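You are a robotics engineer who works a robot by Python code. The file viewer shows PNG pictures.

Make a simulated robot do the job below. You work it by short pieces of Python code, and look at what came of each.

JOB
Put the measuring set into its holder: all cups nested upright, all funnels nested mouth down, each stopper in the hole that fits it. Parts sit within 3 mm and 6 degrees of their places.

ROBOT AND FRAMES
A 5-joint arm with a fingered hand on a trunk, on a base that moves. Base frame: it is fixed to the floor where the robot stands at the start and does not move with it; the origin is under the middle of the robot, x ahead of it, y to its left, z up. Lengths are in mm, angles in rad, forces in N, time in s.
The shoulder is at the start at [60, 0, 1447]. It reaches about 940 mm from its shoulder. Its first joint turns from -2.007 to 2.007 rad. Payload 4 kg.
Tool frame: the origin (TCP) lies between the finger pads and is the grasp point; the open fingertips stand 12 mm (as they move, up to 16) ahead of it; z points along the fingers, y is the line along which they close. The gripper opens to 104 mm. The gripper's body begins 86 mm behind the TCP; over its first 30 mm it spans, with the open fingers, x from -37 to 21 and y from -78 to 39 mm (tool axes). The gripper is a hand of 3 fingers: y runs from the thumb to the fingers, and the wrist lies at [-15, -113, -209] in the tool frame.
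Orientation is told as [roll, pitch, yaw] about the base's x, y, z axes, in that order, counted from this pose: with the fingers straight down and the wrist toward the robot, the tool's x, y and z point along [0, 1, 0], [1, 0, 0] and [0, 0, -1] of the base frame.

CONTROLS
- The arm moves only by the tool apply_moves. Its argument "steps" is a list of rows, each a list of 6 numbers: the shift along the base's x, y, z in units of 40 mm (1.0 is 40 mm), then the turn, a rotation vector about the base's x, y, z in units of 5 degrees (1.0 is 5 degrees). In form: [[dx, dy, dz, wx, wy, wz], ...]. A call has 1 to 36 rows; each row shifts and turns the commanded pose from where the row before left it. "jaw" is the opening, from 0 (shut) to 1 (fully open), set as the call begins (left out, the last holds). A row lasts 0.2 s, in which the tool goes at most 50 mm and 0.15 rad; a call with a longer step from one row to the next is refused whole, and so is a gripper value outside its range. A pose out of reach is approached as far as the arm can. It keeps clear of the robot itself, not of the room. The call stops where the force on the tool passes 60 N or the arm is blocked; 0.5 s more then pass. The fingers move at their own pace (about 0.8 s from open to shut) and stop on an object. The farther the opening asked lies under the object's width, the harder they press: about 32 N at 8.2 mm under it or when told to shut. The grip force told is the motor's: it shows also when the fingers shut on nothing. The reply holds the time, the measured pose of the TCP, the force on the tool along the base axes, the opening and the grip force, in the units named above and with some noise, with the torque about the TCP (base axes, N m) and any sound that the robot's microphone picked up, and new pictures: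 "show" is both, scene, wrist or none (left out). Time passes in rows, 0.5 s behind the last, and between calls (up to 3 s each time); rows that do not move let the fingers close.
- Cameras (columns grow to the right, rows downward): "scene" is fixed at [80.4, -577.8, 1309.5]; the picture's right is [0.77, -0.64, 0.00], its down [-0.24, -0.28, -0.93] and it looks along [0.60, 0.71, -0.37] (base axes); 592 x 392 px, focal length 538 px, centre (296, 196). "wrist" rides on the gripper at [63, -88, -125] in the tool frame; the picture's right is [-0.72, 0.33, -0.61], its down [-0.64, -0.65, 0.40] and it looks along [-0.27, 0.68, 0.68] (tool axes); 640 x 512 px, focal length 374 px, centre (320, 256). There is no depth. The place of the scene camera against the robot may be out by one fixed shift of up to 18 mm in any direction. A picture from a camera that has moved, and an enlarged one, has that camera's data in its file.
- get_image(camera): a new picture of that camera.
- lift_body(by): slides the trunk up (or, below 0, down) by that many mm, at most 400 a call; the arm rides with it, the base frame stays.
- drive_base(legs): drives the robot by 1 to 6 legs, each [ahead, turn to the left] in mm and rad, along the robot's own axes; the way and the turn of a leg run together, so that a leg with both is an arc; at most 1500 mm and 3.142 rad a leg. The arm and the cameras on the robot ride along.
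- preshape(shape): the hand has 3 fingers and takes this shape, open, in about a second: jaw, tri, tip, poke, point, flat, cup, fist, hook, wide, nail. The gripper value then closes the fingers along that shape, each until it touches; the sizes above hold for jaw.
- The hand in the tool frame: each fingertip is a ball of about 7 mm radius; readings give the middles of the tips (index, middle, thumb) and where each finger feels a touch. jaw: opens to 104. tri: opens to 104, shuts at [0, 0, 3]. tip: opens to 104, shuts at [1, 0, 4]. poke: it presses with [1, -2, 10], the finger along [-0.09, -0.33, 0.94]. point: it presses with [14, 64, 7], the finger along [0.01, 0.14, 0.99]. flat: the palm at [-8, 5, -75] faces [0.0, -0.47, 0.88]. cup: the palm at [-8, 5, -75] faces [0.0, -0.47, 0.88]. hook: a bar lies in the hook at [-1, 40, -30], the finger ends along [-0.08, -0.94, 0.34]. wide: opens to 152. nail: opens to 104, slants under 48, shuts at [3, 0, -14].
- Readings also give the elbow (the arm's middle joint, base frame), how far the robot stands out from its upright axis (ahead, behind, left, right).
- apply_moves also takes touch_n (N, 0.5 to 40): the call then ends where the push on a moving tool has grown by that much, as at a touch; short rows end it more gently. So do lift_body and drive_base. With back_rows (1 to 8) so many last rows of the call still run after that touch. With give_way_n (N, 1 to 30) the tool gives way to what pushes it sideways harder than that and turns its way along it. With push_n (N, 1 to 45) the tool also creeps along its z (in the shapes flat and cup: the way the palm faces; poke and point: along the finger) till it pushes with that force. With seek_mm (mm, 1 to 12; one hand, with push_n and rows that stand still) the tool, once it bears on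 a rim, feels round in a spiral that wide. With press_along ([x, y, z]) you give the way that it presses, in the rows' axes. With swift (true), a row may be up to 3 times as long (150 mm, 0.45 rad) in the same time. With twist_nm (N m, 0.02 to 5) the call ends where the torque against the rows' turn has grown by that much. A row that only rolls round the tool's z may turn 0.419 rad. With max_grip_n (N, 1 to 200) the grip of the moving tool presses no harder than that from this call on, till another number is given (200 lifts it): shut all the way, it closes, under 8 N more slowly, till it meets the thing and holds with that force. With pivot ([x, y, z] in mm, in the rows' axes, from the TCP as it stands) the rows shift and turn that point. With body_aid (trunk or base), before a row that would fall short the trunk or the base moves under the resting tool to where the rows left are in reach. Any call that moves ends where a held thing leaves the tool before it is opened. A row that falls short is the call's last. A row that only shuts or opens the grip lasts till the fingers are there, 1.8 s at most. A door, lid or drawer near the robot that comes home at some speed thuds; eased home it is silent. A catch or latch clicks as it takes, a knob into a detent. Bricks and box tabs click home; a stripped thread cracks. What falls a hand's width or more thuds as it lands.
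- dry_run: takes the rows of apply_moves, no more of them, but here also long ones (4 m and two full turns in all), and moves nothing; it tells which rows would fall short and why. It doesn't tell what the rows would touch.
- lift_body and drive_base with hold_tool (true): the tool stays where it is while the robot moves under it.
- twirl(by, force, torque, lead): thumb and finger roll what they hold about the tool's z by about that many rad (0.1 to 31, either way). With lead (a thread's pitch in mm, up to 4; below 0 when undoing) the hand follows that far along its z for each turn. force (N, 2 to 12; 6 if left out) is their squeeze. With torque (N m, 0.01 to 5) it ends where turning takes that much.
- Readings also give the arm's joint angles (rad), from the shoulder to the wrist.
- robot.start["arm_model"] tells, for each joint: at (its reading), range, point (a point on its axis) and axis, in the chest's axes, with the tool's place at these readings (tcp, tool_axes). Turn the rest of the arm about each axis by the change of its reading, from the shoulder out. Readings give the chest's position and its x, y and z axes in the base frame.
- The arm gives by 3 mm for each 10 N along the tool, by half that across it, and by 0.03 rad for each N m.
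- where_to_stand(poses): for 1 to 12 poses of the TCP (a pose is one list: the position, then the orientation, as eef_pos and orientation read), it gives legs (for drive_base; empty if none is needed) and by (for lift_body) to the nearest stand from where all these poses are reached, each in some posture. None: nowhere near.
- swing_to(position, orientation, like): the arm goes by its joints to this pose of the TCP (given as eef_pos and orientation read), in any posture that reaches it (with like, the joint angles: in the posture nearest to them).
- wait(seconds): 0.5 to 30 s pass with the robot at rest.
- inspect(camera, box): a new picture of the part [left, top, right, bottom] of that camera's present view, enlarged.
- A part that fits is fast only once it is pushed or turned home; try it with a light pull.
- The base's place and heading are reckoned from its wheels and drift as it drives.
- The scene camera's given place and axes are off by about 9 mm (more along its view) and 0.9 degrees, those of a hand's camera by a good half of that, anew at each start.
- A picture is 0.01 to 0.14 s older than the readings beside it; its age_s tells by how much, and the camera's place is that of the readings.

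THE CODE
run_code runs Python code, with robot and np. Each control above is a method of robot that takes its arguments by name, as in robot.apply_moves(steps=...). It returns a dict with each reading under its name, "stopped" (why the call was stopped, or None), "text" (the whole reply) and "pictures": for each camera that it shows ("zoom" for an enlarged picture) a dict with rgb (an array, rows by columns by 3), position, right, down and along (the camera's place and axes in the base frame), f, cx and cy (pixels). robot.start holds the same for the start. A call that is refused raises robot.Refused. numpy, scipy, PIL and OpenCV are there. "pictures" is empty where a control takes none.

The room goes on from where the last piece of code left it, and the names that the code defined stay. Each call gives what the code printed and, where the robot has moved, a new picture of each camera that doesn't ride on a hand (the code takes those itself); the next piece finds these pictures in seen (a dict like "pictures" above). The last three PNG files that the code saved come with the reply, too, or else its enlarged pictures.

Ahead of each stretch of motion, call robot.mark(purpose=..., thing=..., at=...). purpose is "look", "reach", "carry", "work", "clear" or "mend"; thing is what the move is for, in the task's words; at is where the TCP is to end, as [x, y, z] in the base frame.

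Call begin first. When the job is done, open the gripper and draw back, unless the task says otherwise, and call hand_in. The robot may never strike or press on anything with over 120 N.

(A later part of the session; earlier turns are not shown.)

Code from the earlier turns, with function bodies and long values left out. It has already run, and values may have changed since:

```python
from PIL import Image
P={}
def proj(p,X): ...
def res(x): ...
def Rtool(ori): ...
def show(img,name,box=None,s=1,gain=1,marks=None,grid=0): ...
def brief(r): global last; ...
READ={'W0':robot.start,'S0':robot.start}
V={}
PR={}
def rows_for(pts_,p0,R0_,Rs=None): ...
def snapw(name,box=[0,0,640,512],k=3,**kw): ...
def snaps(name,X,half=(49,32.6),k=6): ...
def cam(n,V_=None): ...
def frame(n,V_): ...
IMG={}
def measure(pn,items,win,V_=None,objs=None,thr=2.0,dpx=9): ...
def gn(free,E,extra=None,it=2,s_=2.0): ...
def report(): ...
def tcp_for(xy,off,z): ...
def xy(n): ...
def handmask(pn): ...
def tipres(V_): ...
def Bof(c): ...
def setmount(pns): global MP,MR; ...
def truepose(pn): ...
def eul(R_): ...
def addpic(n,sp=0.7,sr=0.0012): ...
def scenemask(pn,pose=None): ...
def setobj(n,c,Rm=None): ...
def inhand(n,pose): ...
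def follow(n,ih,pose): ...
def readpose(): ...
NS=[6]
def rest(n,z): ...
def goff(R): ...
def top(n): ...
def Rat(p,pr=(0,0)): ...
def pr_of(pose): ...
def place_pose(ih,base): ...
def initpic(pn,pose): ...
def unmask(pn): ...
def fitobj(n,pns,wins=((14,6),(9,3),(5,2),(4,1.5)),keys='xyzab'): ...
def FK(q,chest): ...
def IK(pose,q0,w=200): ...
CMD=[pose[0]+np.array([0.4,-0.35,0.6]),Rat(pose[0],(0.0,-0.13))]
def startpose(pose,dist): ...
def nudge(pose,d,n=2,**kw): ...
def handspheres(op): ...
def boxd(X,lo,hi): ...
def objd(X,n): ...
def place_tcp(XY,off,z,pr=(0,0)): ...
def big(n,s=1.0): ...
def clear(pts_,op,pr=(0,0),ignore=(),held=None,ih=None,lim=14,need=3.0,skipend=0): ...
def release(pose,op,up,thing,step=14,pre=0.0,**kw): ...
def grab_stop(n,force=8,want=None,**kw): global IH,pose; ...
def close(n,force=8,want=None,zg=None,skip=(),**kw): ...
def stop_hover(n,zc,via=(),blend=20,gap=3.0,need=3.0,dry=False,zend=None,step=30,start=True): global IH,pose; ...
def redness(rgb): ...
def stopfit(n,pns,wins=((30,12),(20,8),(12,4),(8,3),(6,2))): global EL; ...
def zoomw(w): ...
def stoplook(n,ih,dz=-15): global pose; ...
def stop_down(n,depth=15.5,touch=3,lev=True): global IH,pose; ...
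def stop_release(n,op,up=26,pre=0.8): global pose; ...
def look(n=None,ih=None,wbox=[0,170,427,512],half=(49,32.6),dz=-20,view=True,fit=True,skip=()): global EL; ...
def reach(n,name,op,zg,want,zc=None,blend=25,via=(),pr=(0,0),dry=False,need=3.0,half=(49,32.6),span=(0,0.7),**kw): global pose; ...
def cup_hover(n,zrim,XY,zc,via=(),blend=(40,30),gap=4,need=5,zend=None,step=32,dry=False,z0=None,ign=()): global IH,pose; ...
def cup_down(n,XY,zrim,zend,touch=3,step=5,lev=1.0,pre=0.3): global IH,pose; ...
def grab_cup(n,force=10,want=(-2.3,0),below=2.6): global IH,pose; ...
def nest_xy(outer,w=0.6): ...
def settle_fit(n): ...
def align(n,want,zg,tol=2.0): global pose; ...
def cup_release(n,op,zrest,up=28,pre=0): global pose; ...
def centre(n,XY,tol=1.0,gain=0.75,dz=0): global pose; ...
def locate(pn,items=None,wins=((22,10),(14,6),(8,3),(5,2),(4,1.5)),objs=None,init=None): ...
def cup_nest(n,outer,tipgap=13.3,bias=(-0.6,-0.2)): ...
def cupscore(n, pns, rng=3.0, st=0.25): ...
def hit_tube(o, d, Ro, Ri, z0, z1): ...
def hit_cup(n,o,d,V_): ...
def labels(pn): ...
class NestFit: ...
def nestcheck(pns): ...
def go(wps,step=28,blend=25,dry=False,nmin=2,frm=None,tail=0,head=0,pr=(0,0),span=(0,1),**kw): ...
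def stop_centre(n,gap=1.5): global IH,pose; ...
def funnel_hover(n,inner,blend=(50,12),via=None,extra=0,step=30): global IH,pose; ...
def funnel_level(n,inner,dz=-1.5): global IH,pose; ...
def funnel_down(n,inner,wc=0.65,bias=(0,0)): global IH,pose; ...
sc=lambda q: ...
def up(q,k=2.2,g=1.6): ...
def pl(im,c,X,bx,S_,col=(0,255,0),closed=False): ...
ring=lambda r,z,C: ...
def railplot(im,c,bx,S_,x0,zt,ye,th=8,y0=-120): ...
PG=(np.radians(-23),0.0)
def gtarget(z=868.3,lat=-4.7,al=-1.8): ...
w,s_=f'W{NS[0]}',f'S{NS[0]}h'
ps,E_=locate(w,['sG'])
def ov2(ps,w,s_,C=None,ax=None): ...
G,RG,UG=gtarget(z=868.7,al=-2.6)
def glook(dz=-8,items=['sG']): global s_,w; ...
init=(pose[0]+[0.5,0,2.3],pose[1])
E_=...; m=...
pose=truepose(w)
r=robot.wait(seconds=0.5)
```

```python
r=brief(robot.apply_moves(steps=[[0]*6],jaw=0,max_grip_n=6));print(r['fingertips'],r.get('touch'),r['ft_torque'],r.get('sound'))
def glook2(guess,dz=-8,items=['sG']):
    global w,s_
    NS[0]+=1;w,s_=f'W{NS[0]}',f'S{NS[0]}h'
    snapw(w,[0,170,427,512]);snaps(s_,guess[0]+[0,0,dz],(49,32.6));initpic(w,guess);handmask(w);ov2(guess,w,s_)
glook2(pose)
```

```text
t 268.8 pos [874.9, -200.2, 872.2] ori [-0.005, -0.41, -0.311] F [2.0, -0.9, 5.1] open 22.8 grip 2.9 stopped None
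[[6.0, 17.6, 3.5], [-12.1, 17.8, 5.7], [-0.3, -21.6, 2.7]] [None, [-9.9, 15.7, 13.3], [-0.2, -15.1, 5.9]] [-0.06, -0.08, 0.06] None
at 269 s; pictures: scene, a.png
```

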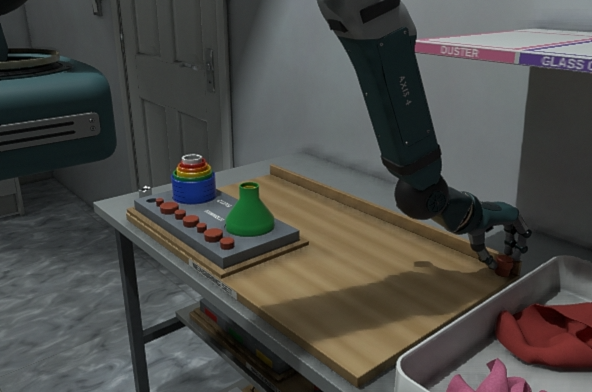

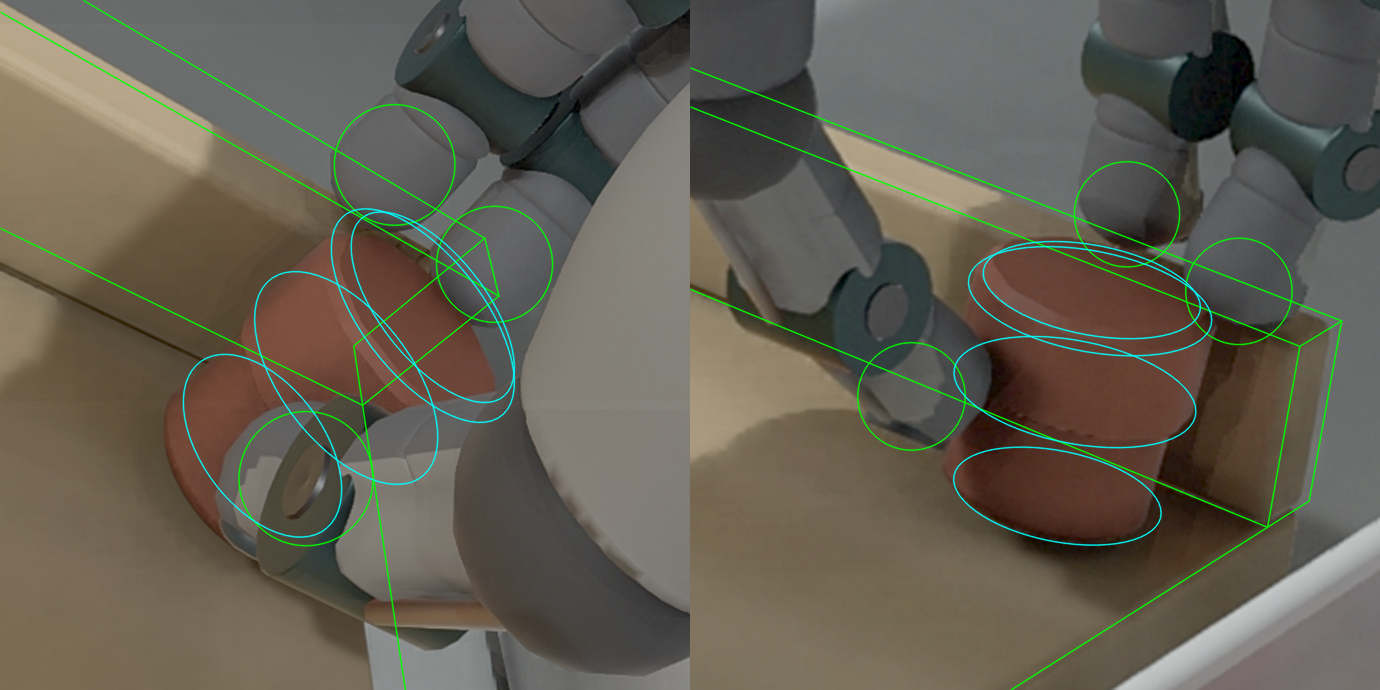

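```python
r=brief(robot.wait(seconds=0.5));print(r['fingertips'],r.get('touch'),r['ft_torque'],r.get('sound'))
NS[0]+=1;w,s_=f'W{NS[0]}',f'S{NS[0]}h'
snapw(w,[0,170,427,512]);snaps(s_,pose[0]+[0,0,-8],(49,32.6))
wz=zoomw(w)
show(P[wz]['rgb'],'a',s=1.5,gain=1.8);show(P[s_]['rgb'],'b',box=[130,60,460,350],s=3,gain=1.9)
```

```text
t 269.3 pos [873.5, -199.7, 871.9] ori [-0.003, -0.409, -0.312] F [2.0, -0.9, 3.7] open 21.3 grip 5.3 stopped None
[[6.0, 14.7, 3.7], [-11.0, 16.9, 3.9], [-0.3, -20.0, 2.8]] [[3.7, 11.8, 5.8], [-7.5, 13.9, 10.0], [-0.2, -13.9, 5.3]] [-0.05, -0.1, -0.01] None
at 269 s; pictures: scene, a.png, b.png
```

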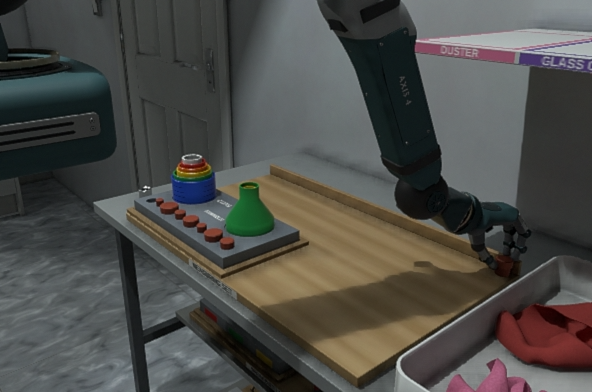

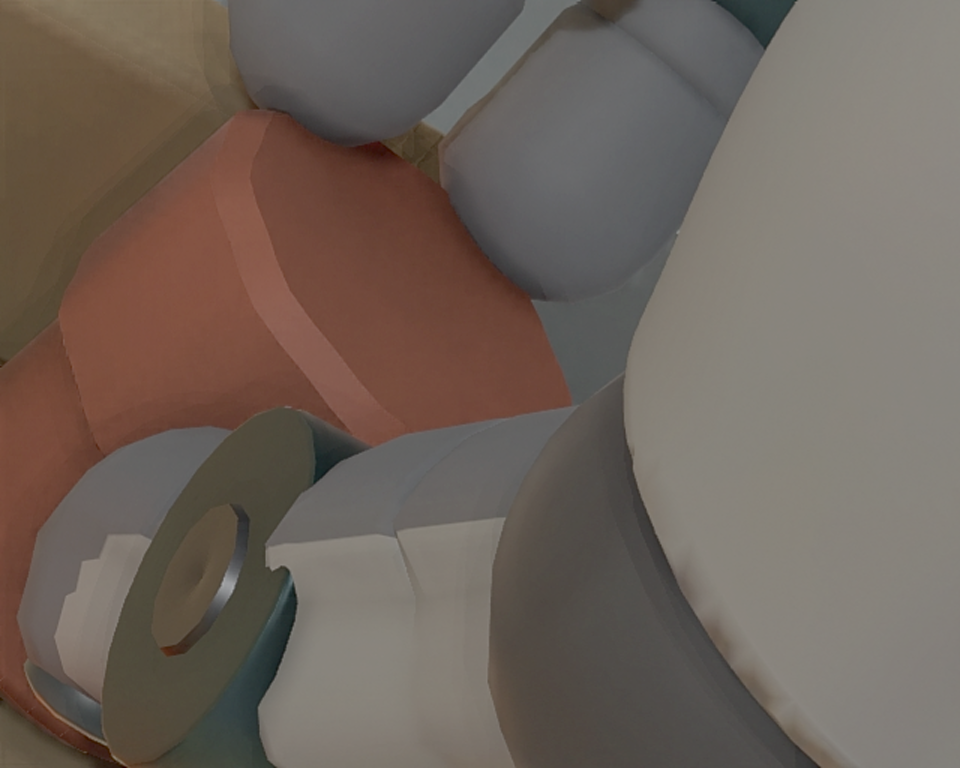

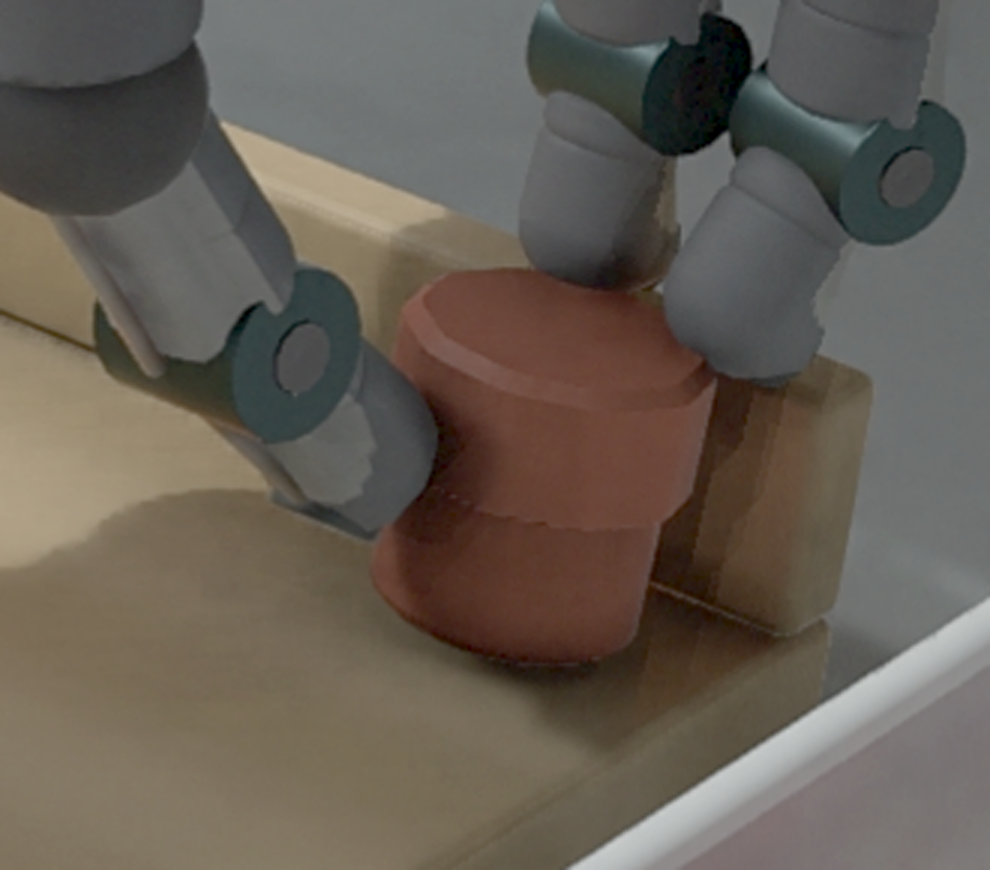

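```python
pose=(pose[0]+[0.8,0.2,3.0],pose[1])
tgt=pose[0]-28*UG
robot.mark(purpose='carry',thing='24 mm stopper',at=tgt.round(0).tolist())
p0=CMD[0].copy();print(p0)
fr=np.array([0.03,0.14,0.34,0.58,0.8,0.94,1.0]);dz=np.array([1.5,2.5,2.7,2.7,2.7,2.7,2.7])
pts_=p0-28*fr[:,None]*UG+dz[:,None]*[0,0,1]
prc=pr_of(CMD);rows=rows_for(pts_,p0,Rat(p0,prc),[Rat(q_,prc) for q_ in pts_])
r=brief(robot.apply_moves(steps=rows));CMD[:]=[pts_[-1],Rat(pts_[-1],prc)];print(r['fingertips'],r.get('touch'),r.get('sound'))
NS[0]+=1;w,s_=f'W{NS[0]}',f'S{NS[0]}h'
snapw(w,[0,170,427,512]);snaps(s_,tgt+[0,0,-8],(49,32.6))
show(P[w]['rgb'],'a',s=0.8,gain=1.6);show(P[s_]['rgb'],'b',box=[130,60,560,390],s=2.4,gain=1.9)
```

```text
[ 873.936 -200.377  868.155]
t 271.2 pos [846.1, -189.8, 870.9] ori [0.001, -0.405, -0.312] F [1.3, -1.2, 1.0] open 20.4 grip 5.3 stopped None
[[5.4, 15.3, 2.7], [-11.6, 15.6, 4.3], [-0.3, -20.0, 2.8]] [[3.9, 10.5, 5.8], [-9.1, 12.8, 6.9], [0.4, -13.4, 5.3]] None
at 271 s; pictures: scene, a.png, b.png
```

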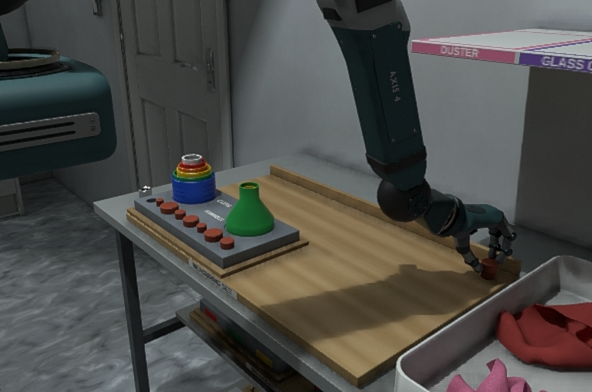

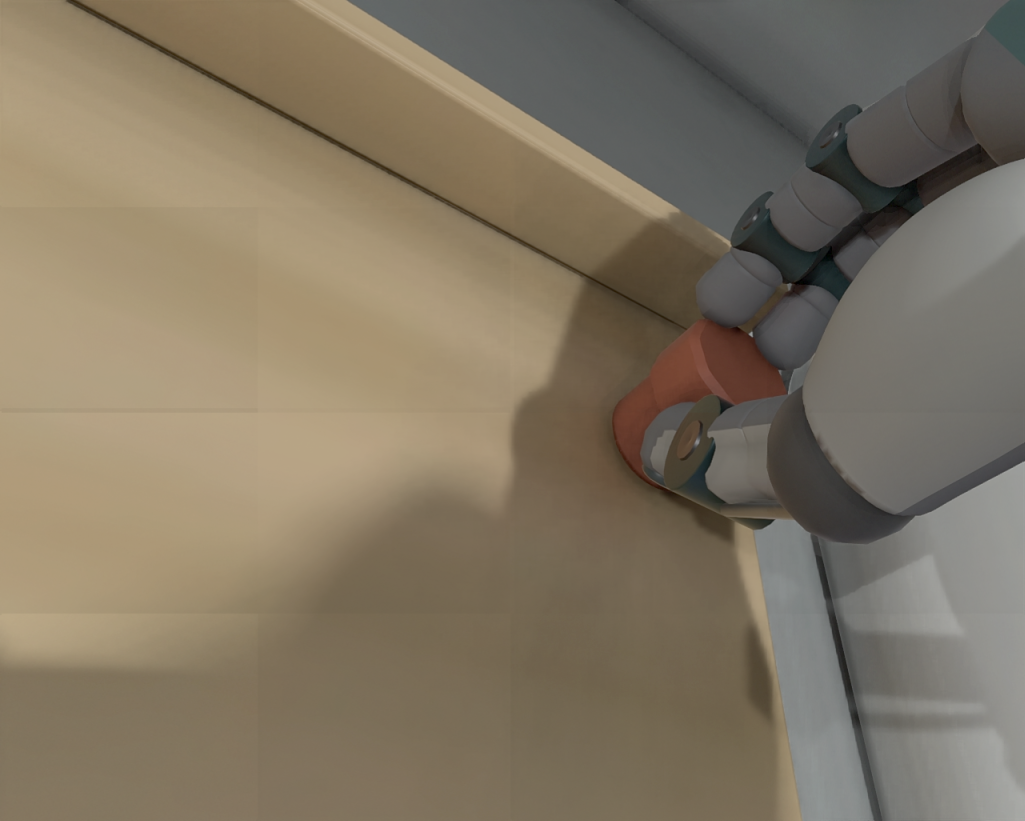

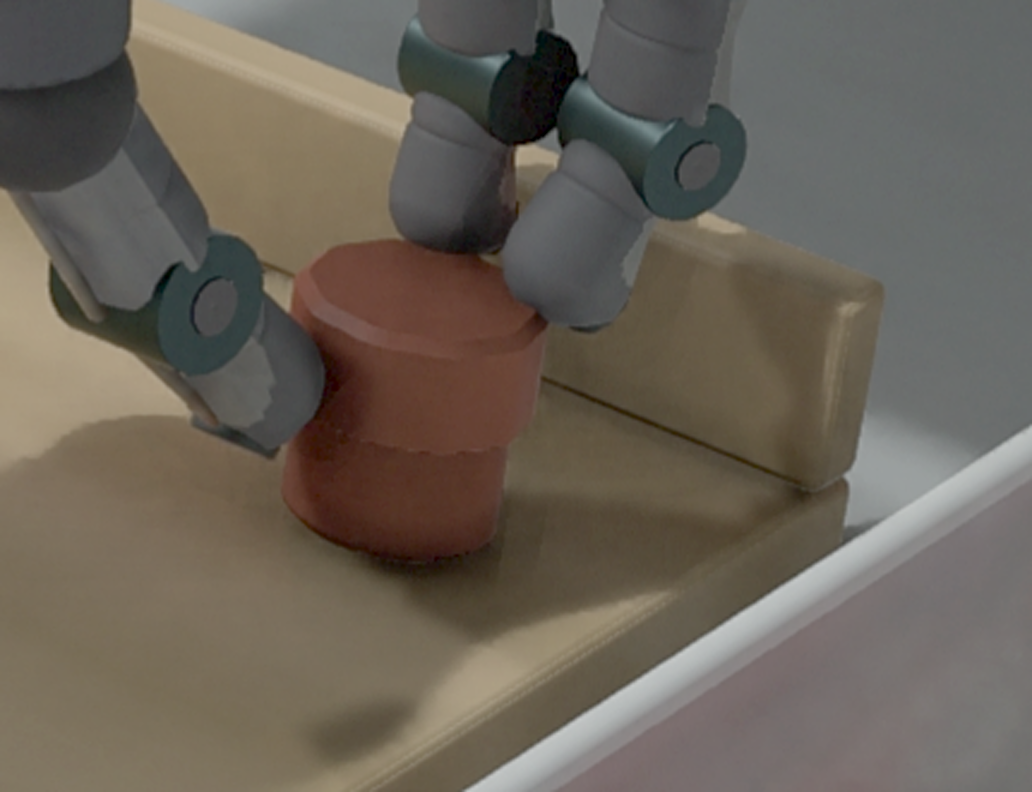

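```python
guess=(np.array([846.6,-190.6,870.3]),Rtool(last['orientation']))
c0=np.r_[np.array([874.96,-205.54])+guess[0][:2]-np.array([873.4,-200.5])+[0.3,0],V['ZT']+0.1]
setobj('sG',c0);PR['sG.z']=(V['ZT']+0.2,0.2);PR['sG.a']=PR['sG.b']=(0,0.03)
addpic(s_) if s_ not in IMG else None
scenemask(s_,guess);stopfit('sG',[s_],wins=((24,10),(16,6),(10,3),(8,2)))
initpic(w,guess);handmask(w)
for i in range(3): PR[f'{w}_{i}']=(V[f'{w}_{i}'],1.2)
for win,sg in ((16,8),(10,4),(6,2),(4,1.5)):
    E_=measure(w,['sG'],win);m,sd=gn([f'{w}_{i}' for i in range(6)],E_,None,2,sg)
pose=truepose(w);print(m,sum(len(e['t']) for e in E_),pose[0].round(2),(eul(pose[1])*1e3).round(1),CMD[0]);ov2(pose,w,s_)
```

```text
sG base [ 846.77 -195.04  839.48] tilt deg xy [-0.02 -0.19] med 0.69 sd [0.58 0.38 0.2  0.02 0.03]
0.47148860245257723 28 [ 846.65 -190.84  870.41] [   1.4 -403.6 -312.3] [ 847.321 -191.679  870.855]
at 271 s; pictures: a.png
```

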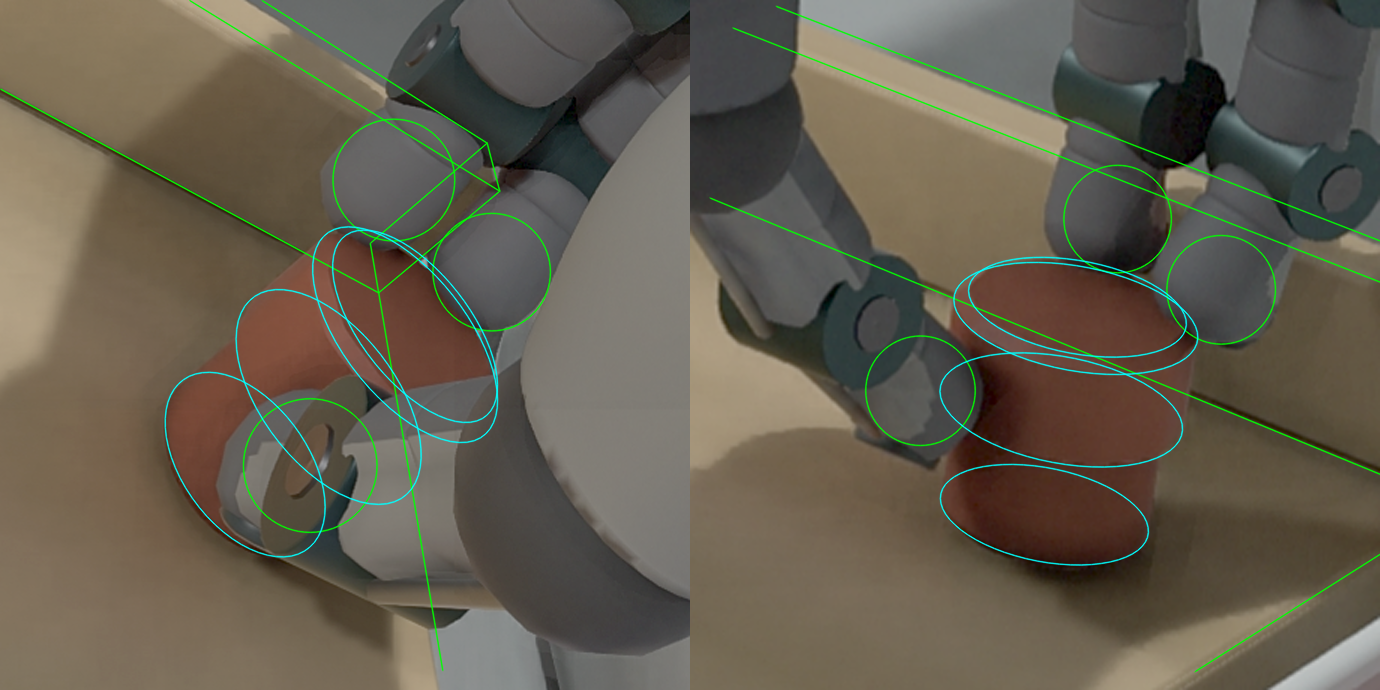

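```python
rest('sG',V['ZT']);zg=top('sG')-0.8;WANT=(-4.7,-0.8)
g=place_tcp(xy('sG'),WANT,zg,(0,0));print(g,zg)
for k in (0,.25,.5,.75,1):
    p=pose[0]+k*(g-pose[0]);clear([p],42,(PG[0]*(1-k),0),need=1.5)
robot.mark(purpose='reach',thing='24 mm stopper',at=g.round(0).tolist())
r=go([g],step=100,nmin=6,frm=pose,pr=(0,0),head=1,jaw=42/104);print(r['fingertips'],r.get('touch'),r.get('sound'))
NS[0]+=1;w,s_=f'W{NS[0]}',f'S{NS[0]}h'
snapw(w,[0,170,427,512]);snaps(s_,g+[0,0,-8],(49,32.6))
def fitw(w,guess,items=['sG']):
    initpic(w,guess);handmask(w)
    for i in range(3): PR[f'{w}_{i}']=(V[f'{w}_{i}'],1.5)
    for win,sg in ((24,12),(16,8),(10,4),(6,2),(4,1.5)):
        E_=measure(w,items,win);m,sd=gn([f'{w}_{i}' for i in range(6)],E_,None,2,sg)
    ps=truepose(w);print(round(m,2),sum(len(e['t']) for e in E_),ps[0].round(2),(eul(ps[1])*1e3).round(1));return ps
pose=fitw(w,((g+np.array(r['eef_pos']))/2,Rtool(r['orientation'])));ov2(pose,w,s_)
print('off',(pose[1].T@(np.r_[xy('sG'),zg-3.5]-pose[0])).round(2),'want',WANT)
```

```text
[ 848.984 -190.817  867.976] 867.9760393543022
clear {'sG': (3.5, 12, [847.0, -191.0, 870.0]), 'rail': (11.6, 1, [847.0, -191.0, 870.0])}
clear {'sG': (4.3, 12, [847.0, -191.0, 870.0]), 'rail': (8.5, 1, [847.0, -191.0, 870.0])}
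clear {'sG': (4.7, 12, [848.0, -191.0, 869.0]), 'rail': (6.0, 1, [848.0, -191.0, 869.0])}
clear {'sG': (4.9, 12, [848.0, -191.0, 869.0]), 'rail': (4.7, 1, [848.0, -191.0, 869.0])}
clear {'sG': (4.8, 12, [849.0, -191.0, 868.0]), 'rail': (4.5, 0, [849.0, -191.0, 868.0])}
Traceback (most recent call last):
  File "code131", line 7, in <module>
    r=go([g],step=100,nmin=6,frm=pose,pr=(0,0),head=1,jaw=42/104);print(r['fingertips'],r.get('touch'),r.get('sound'))
  File "code99", line 15, in go
    r=brief(robot.apply_moves(steps=rows,**kw));LOG[-1].update(rows=rows,target=wps[-1])
            ~~~~~~~~~~~~~~~~~^^^^^^^^^^^^^^^^^
Refused: row 4 steps farther than a row can; nothing moved
at 271 s; pictures: scene
```

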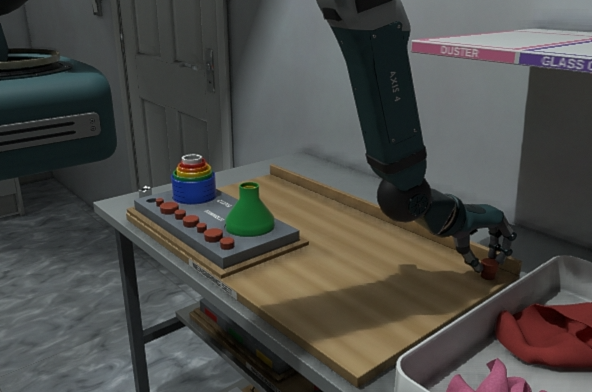

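```python
robot.mark(purpose='reach',thing='24 mm stopper',at=g.round(0).tolist())
r=go([g],step=100,nmin=9,frm=pose,pr=(0,0),head=1,jaw=42/104);print(r['fingertips'],r.get('touch'),r.get('sound'))
NS[0]+=1;w,s_=f'W{NS[0]}',f'S{NS[0]}h'
snapw(w,[0,170,427,512]);snaps(s_,g+[0,0,-8],(49,32.6))
def fitw(w,guess,items=['sG']):
    initpic(w,guess);handmask(w)
    for i in range(3): PR[f'{w}_{i}']=(V[f'{w}_{i}'],1.5)
    for win,sg in ((24,12),(16,8),(10,4),(6,2),(4,1.5)):
        E_=measure(w,items,win);m,sd=gn([f'{w}_{i}' for i in range(6)],E_,None,2,sg)
    ps=truepose(w);print(round(m,2),sum(len(e['t']) for e in E_),ps[0].round(2),(eul(ps[1])*1e3).round(1));return ps
pose=fitw(w,((g+np.array(r['eef_pos']))/2,Rtool(r['orientation'])));ov2(pose,w,s_)
print('off',(pose[1].T@(np.r_[xy('sG'),zg-3.5]-pose[0])).round(2),'want',WANT)
```

```text
t 274.2 pos [849.4, -190.0, 870.2] ori [0.0, 0.0, -0.315] F [0.2, 0.0, 0.1] open 41.4 grip 0.0 stopped None
  rows 10 err [0.4 0.8 2.2] rot err [ 0.  0. -1.] chest z 1323.1 
[[5.5, 28.5, 3.6], [-11.1, 28.2, 4.1], [-0.1, -29.4, 3.0]] None None
0.54 30 [ 847.98 -190.76  868.96] [   0.7   -0.4 -315.8]
off [-4.45  0.18  4.48] want (-4.7, -0.8)
at 274 s; pictures: scene, a.png
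```

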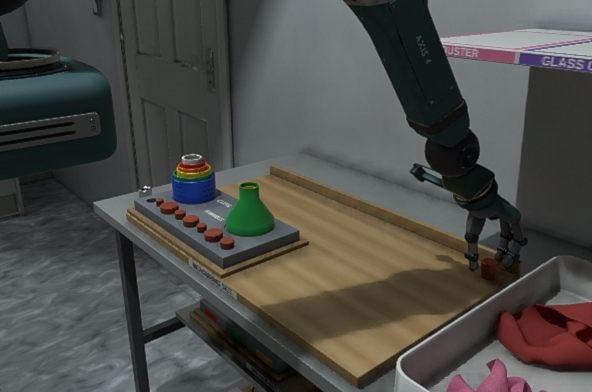

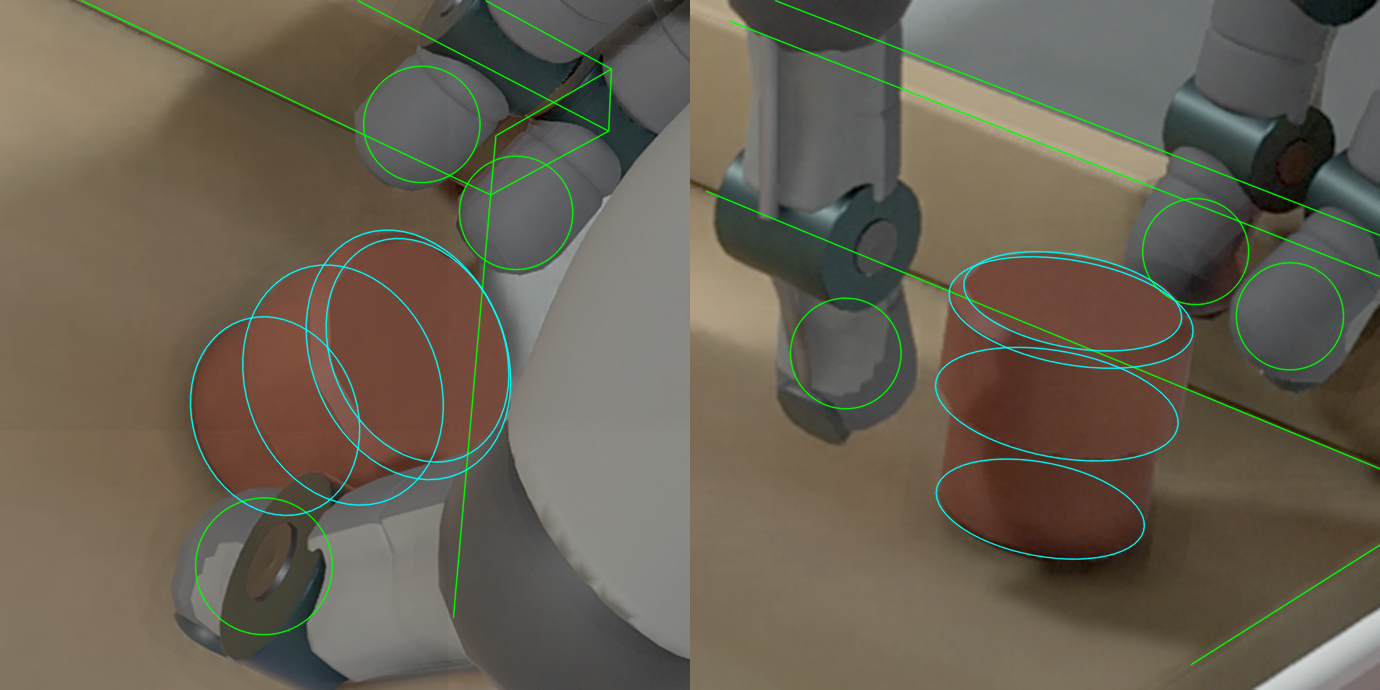

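```python
d=g-pose[0];print(d)
r=go([pose[0]+d],step=100,nmin=1,frm=pose,pr=None,tail=3,jaw=0,max_grip_n=8);print(r['fingertips'],r.get('touch'))
NS[0]+=1;w,s_=f'W{NS[0]}',f'S{NS[0]}h'
snapw(w,[0,170,427,512]);snaps(s_,g+[0,0,-8],(49,32.6))
pose=fitw(w,(g,Rtool(r['orientation'])));ov2(pose,w,s_)
IH=inhand('sG',pose);print(IH)
r=brief(robot.wait(seconds=0.5));print(r['fingertips'],r.get('touch'))
```

```text
[ 1.006 -0.059 -0.985]
t 276.1 pos [850.1, -191.7, 867.7] ori [0.0, -0.002, -0.315] F [-0.7, 0.0, 0.8] open 20.4 grip 5.6 stopped None
  rows 4 err [ 1.1 -0.9 -0.3] rot err [-1.2 -1.6 -0.1] chest z 1323.1 
[[6.3, 16.0, 4.0], [-10.3, 18.9, 4.3], [-0.2, -19.2, 2.8]] [[3.0, 11.8, 3.8], [-10.4, 13.3, 4.0], [-0.7, -12.6, 2.6]]
0.55 16 [ 848.61 -189.72  867.23] [   0.7   -2.1 -314.9]
(array([-5.648, -0.159, 27.938]), array([ 0.001,  0.002, -1.   ]))
t 276.6 pos [850.2, -191.7, 867.6] ori [0.0, -0.002, -0.315] F [-0.2, 1.1, 0.1] open 21.0 grip 5.5 stopped None
[[6.3, 16.0, 4.0], [-10.3, 18.9, 4.3], [-0.2, -19.2, 2.8]] [[3.1, 11.4, 4.0], [-10.4, 14.3, 3.2], [-1.2, -13.1, 3.2]]
at 277 s; pictures: scene, a.png
```

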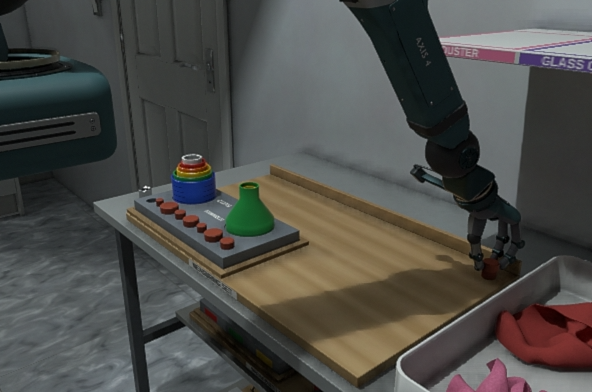

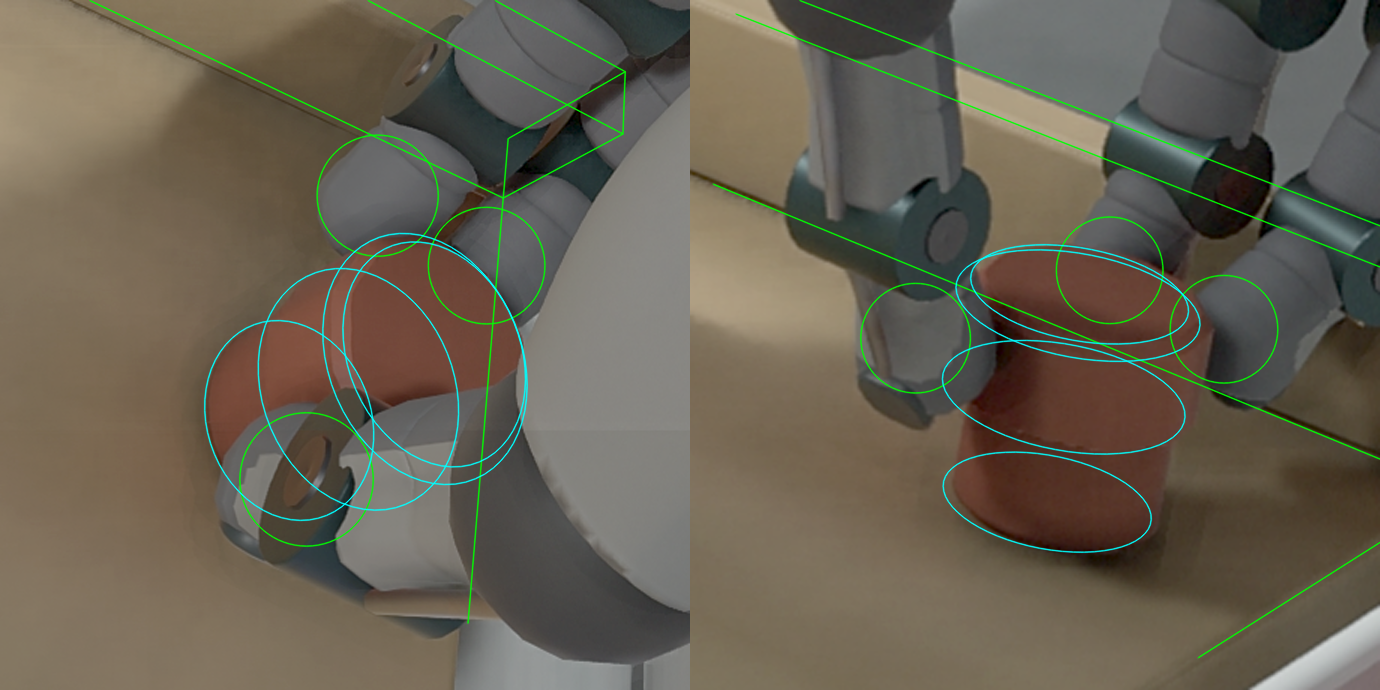

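```python
pose=(np.array([849.5,-191.3,867.6]),Rtool(last['orientation']));initpic(w,pose);handmask(w);scenemask(s_,pose);wz=zoomw(w)
setobj('sG',[848.2,-195.5,839.5]);stopfit('sG',[wz,s_],wins=((30,12),(20,8),(12,4),(8,3),(6,2)));IH=inhand('sG',pose);print(IH);ov2(pose,w,s_)
VIA=[(700,85,1001),(566,362,1001)]
stop_hover('sG',900,via=VIA,zend=950,blend=[22,70,40,25],dry=True,gap=3.5)
```

```text
sG base [ 846.65 -196.33  840.23] tilt deg xy [ 2.3  -0.44] med 0.86 sd [0.21 0.19 0.16 0.01 0.01]
(array([-5.663, -1.209, 27.365]), array([ 0.005,  0.043, -0.999]))
clear {'rail': (10.9, 0, [850.0, -191.0, 868.0])}
clear {'holder': (11.4, 36, [538.0, 413.0, 908.0])}
every row is in reach
fingertips at the last pose, as now bent (base frame): [[543.0, 430.0, 897.0], [558.0, 421.0, 897.0], [525.0, 400.0, 896.0]]
at 277 s; pictures: scene, a.png
```

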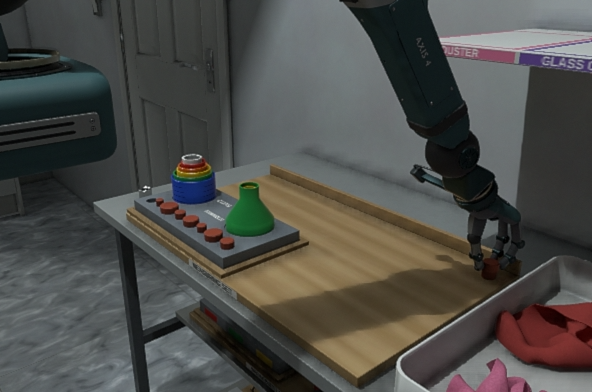

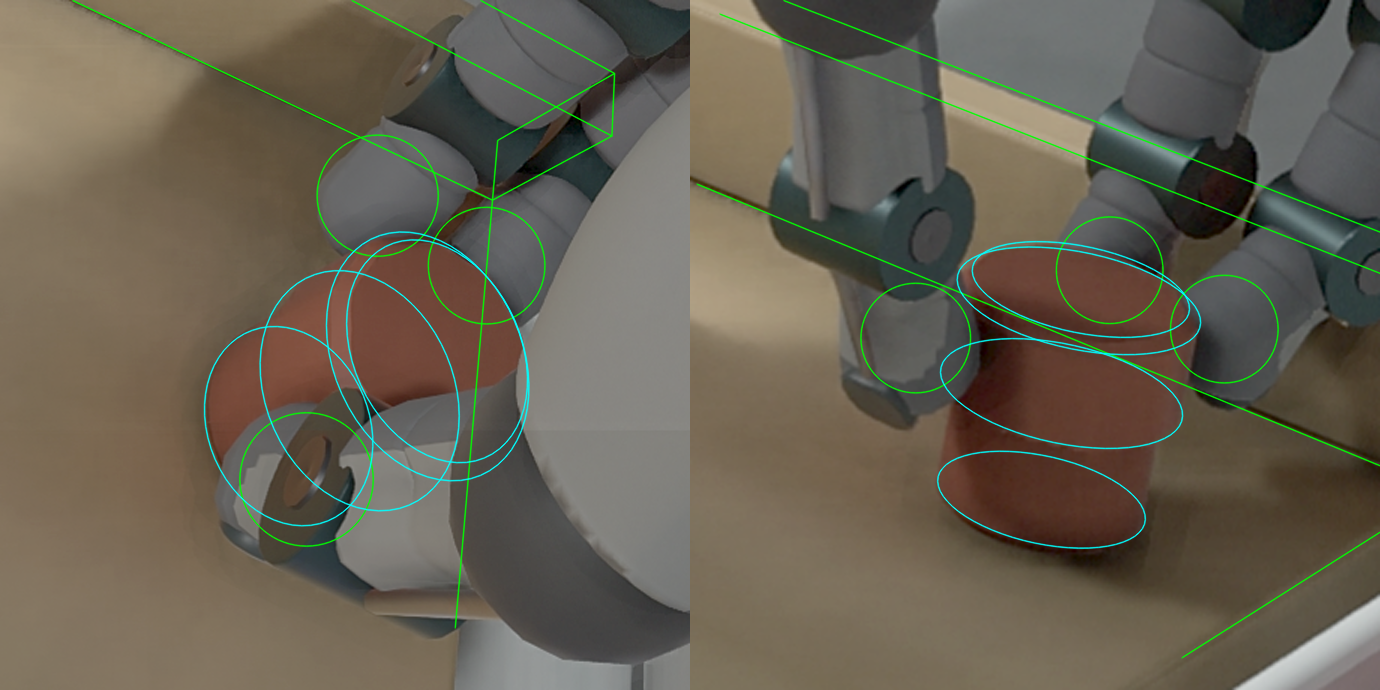

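```python
stop_hover('sG',900,via=VIA,zend=950,blend=[22,70,40,25],gap=3.5)
```

```text
clear {'rail': (10.9, 0, [850.0, -191.0, 868.0])}
clear {'holder': (11.4, 36, [538.0, 413.0, 908.0])}
t 282.9 pos [538.3, 413.1, 899.9] ori [0.003, -0.038, 0.864] F [0.3, -0.2, 0.1] open 21.9 grip 5.9 stopped None
  rows 29 err [ 0.7 -0.2  0.1] rot err [-4.9  1.3  2.3] chest z 1323.1 
[[3.0, 11.2, 3.9], [-10.5, 14.1, 2.4], [-1.1, -13.7, 4.0]] [[6.2, 15.1, 4.5], [-12.8, 19.0, 4.8], [-0.2, -19.2, 2.8]]
W109 med 0.48 n 122 pose [538.64 412.95 899.62] [  4.  -38.5 862.8] vs read [ 0.3 -0.2 -0.3]
sG base [543.26 409.4  872.67] tilt deg xy [-0.99 -1.03] med 0.52 n [46, 26] sd [0.49 0.38 0.38 0.02 0.03]
in hand [-5.926 -0.726 26.923] [ 0.005  0.014 -1.   ]
hole h1 [541.717 409.65 ] err [ 1.54 -0.25] gap 3.8
at 283 s; pictures: scene, a.png
```

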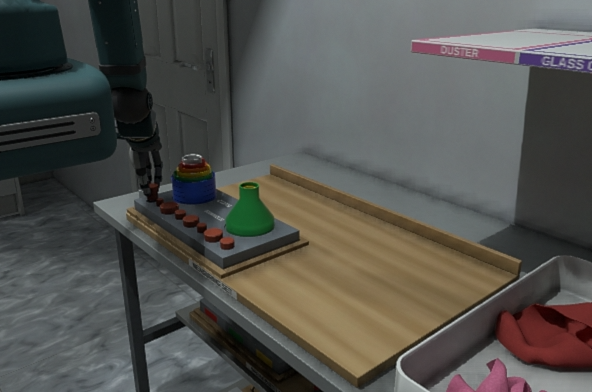

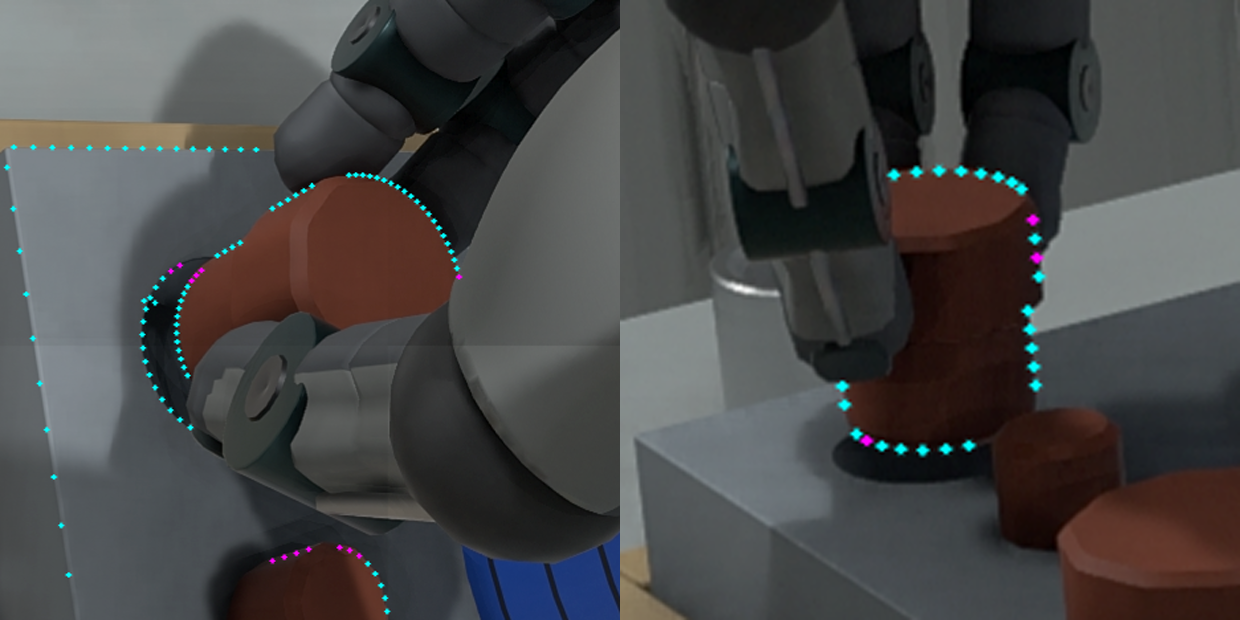

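```python
IH=inhand('sG',pose);stoplook('sG',IH);IH=inhand('sG',pose);Image.open('a.png').save('b.png')
e=stop_centre('sG')
```

```text
W110 med 0.46 n 122 pose [538.62 412.95 899.65] [  3.9 -38.5 862.9] vs read [ 0.3 -0.2 -0.3]
sG base [543.05 409.24 873.09] tilt deg xy [-1.34 -0.71] med 0.96 sd [0.34 0.18 0.35 0.01 0.02]
in hand (array([-5.875, -0.959, 26.515]), array([ 0.014,  0.014, -1.   ]))
hole h1 err [ 1.33 -0.41] gap 4.22
t 283.6 pos [538.8, 412.7, 897.0] ori [0.011, -0.016, 0.853] F [0.3, -0.1, -0.5] open 21.9 grip 5.5 stopped None
  rows 2 err [ 0.8 -1.   0. ] rot err [-0.1 -3.4  3.7] chest z 1323.1 
W111 med 0.48 n 116 pose [538.21 413.23 896.48] [ 11.1 -14.9 853.2] vs read [-0.6  0.5 -0.5]
sG base [542.49 409.37 869.43] tilt deg xy [-0.51 -0.48] med 0.52 n [45, 24] sd [0.53 0.4  0.4  0.02 0.03]
in hand [-6.06  -0.497 26.981] [ 0.012  0.003 -1.   ]
hole h1 err [ 0.77 -0.28] gap 0.56
at 284 s; pictures: scene, b.png, a.png
```

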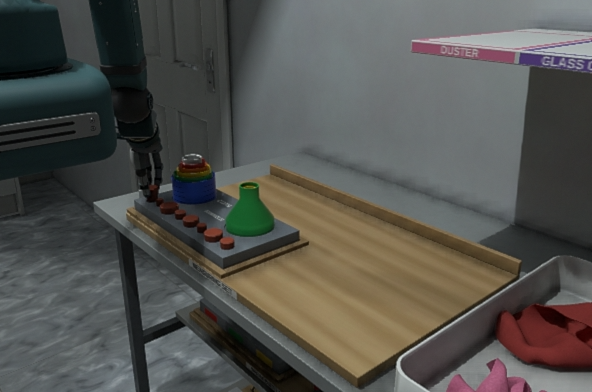

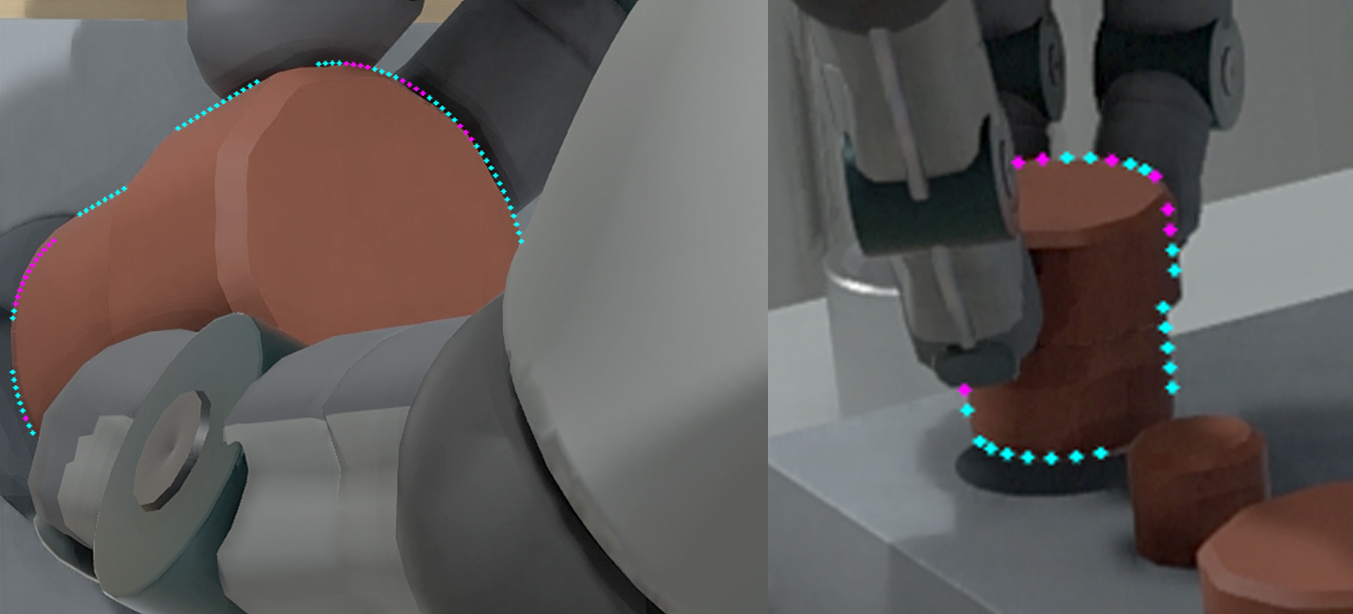

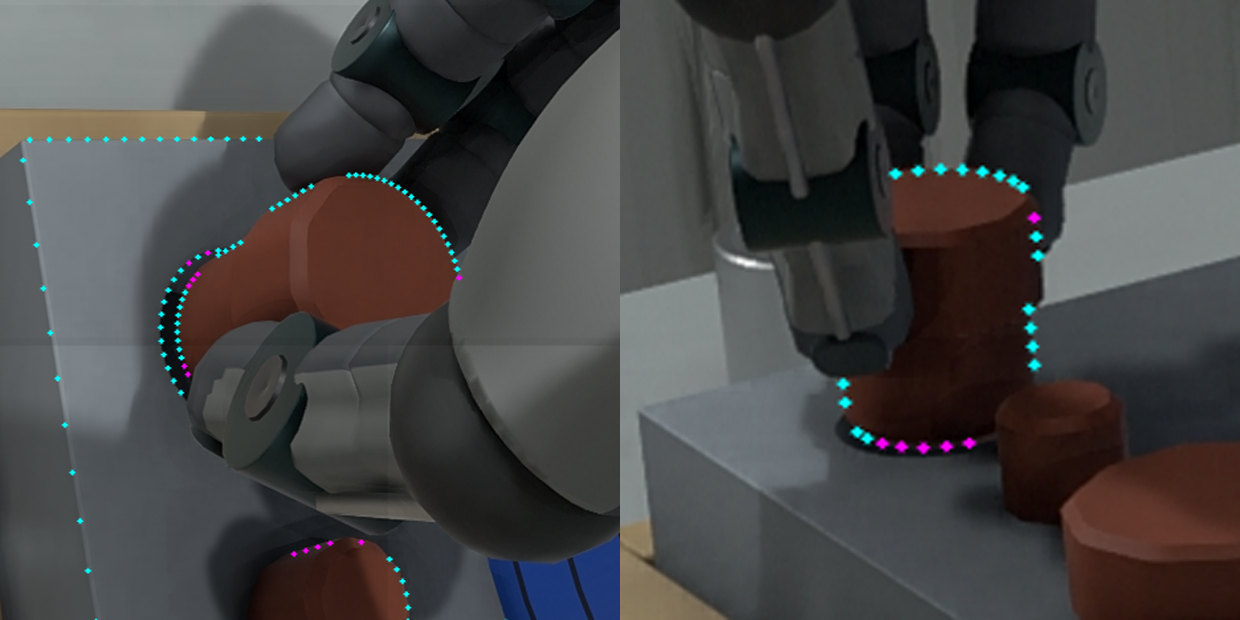

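```python
robot.mark(purpose='carry',thing='24 mm stopper',at=(pose[0]-[0,0,13]).round(0).tolist())
stop_down('sG',depth=12.5,touch=3.5,lev=False)
```

```text
t 285.3 pos [537.2, 414.8, 883.8] ori [0.011, -0.016, 0.856] F [-0.1, -1.5, 1.4] open 21.9 grip 5.4 stopped None
  rows 7 err [-0.2  1.3  0.4] rot err [ 0.1 -1.2  3.6] chest z 1323.0 
[[1.8, 10.7, 3.8], [-9.9, 12.6, 3.3], [-3.0, -12.6, 1.7]]
W112 med 0.48 n 74 pose [537.6  415.05 883.49] [ 11.9 -14.9 855. ] vs read [ 0.4  0.3 -0.3]
sG base [542.28 410.69 856.27] tilt deg xy [-0.49  0.01] med 0.81 sd [0.97 0.52 0.63 0.02 0.03]
in hand (array([-6.722, -0.627, 27.137]), array([ 0.019,  0.009, -1.   ]))
hole h1 err [0.56 1.03] gap -12.6
at 285 s; pictures: scene, a.png
```

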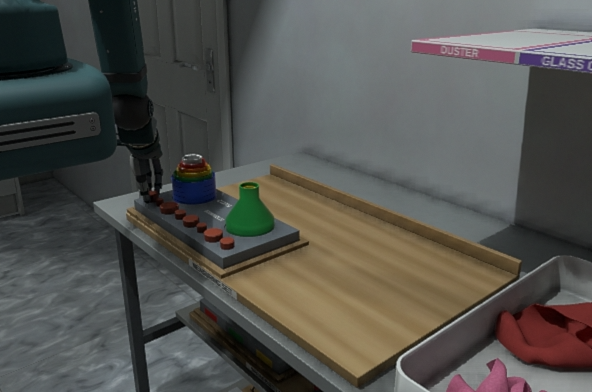

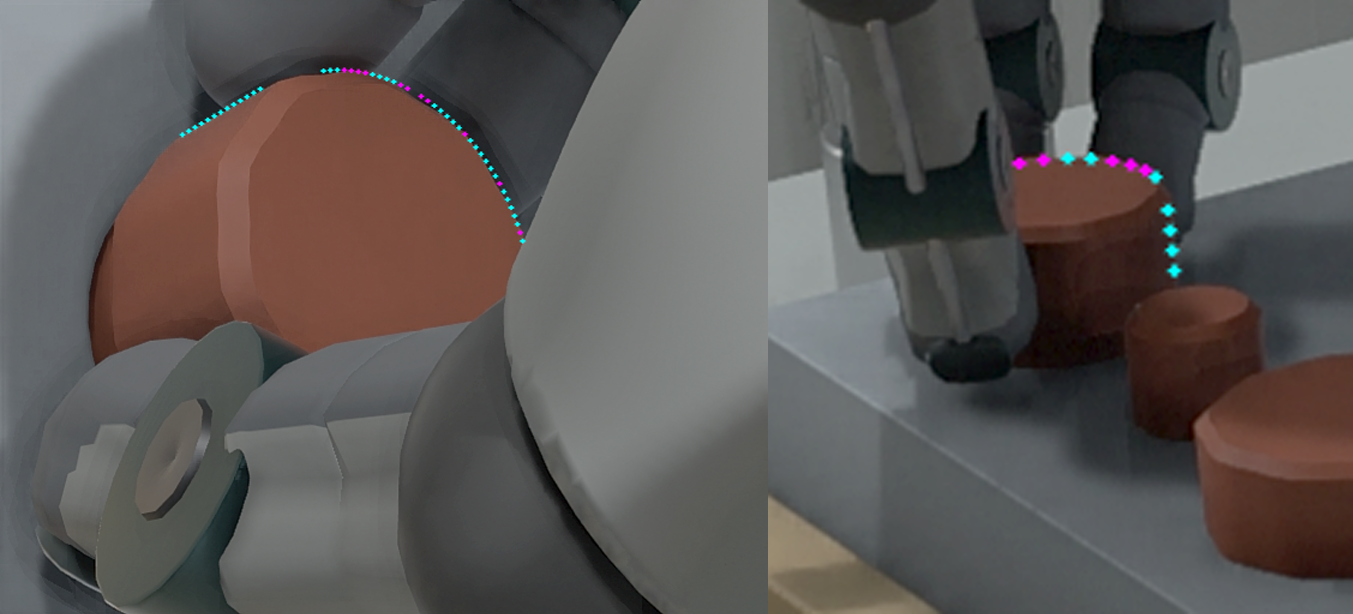

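```python
stop_release('sG',40,up=28,pre=0.8)
```

```text
t 287.5 pos [536.9, 412.8, 911.7] ori [0.012, -0.016, 0.856] F [-0.1, 0.6, 0.2] open 40.7 grip 0.0 stopped None
W113 med 0.38 n 115 pose [535.64 413.03 911.3 ] [ 12.8 -14.3 855.4] vs read [-1.3  0.2 -0.4]
sG base [542.39 409.84 852.99] tilt deg xy [-0.12 -0.24] med 0.55 n [30, 19] sd [0.5  0.48 0.37 0.02 0.02]
in hand [-7.938  1.183 58.237] [ 0.012  0.01  -1.   ]
hole h1 err [0.67 0.19] depth 15.89 top 882.47
at 288 s; pictures: scene, a.png
```

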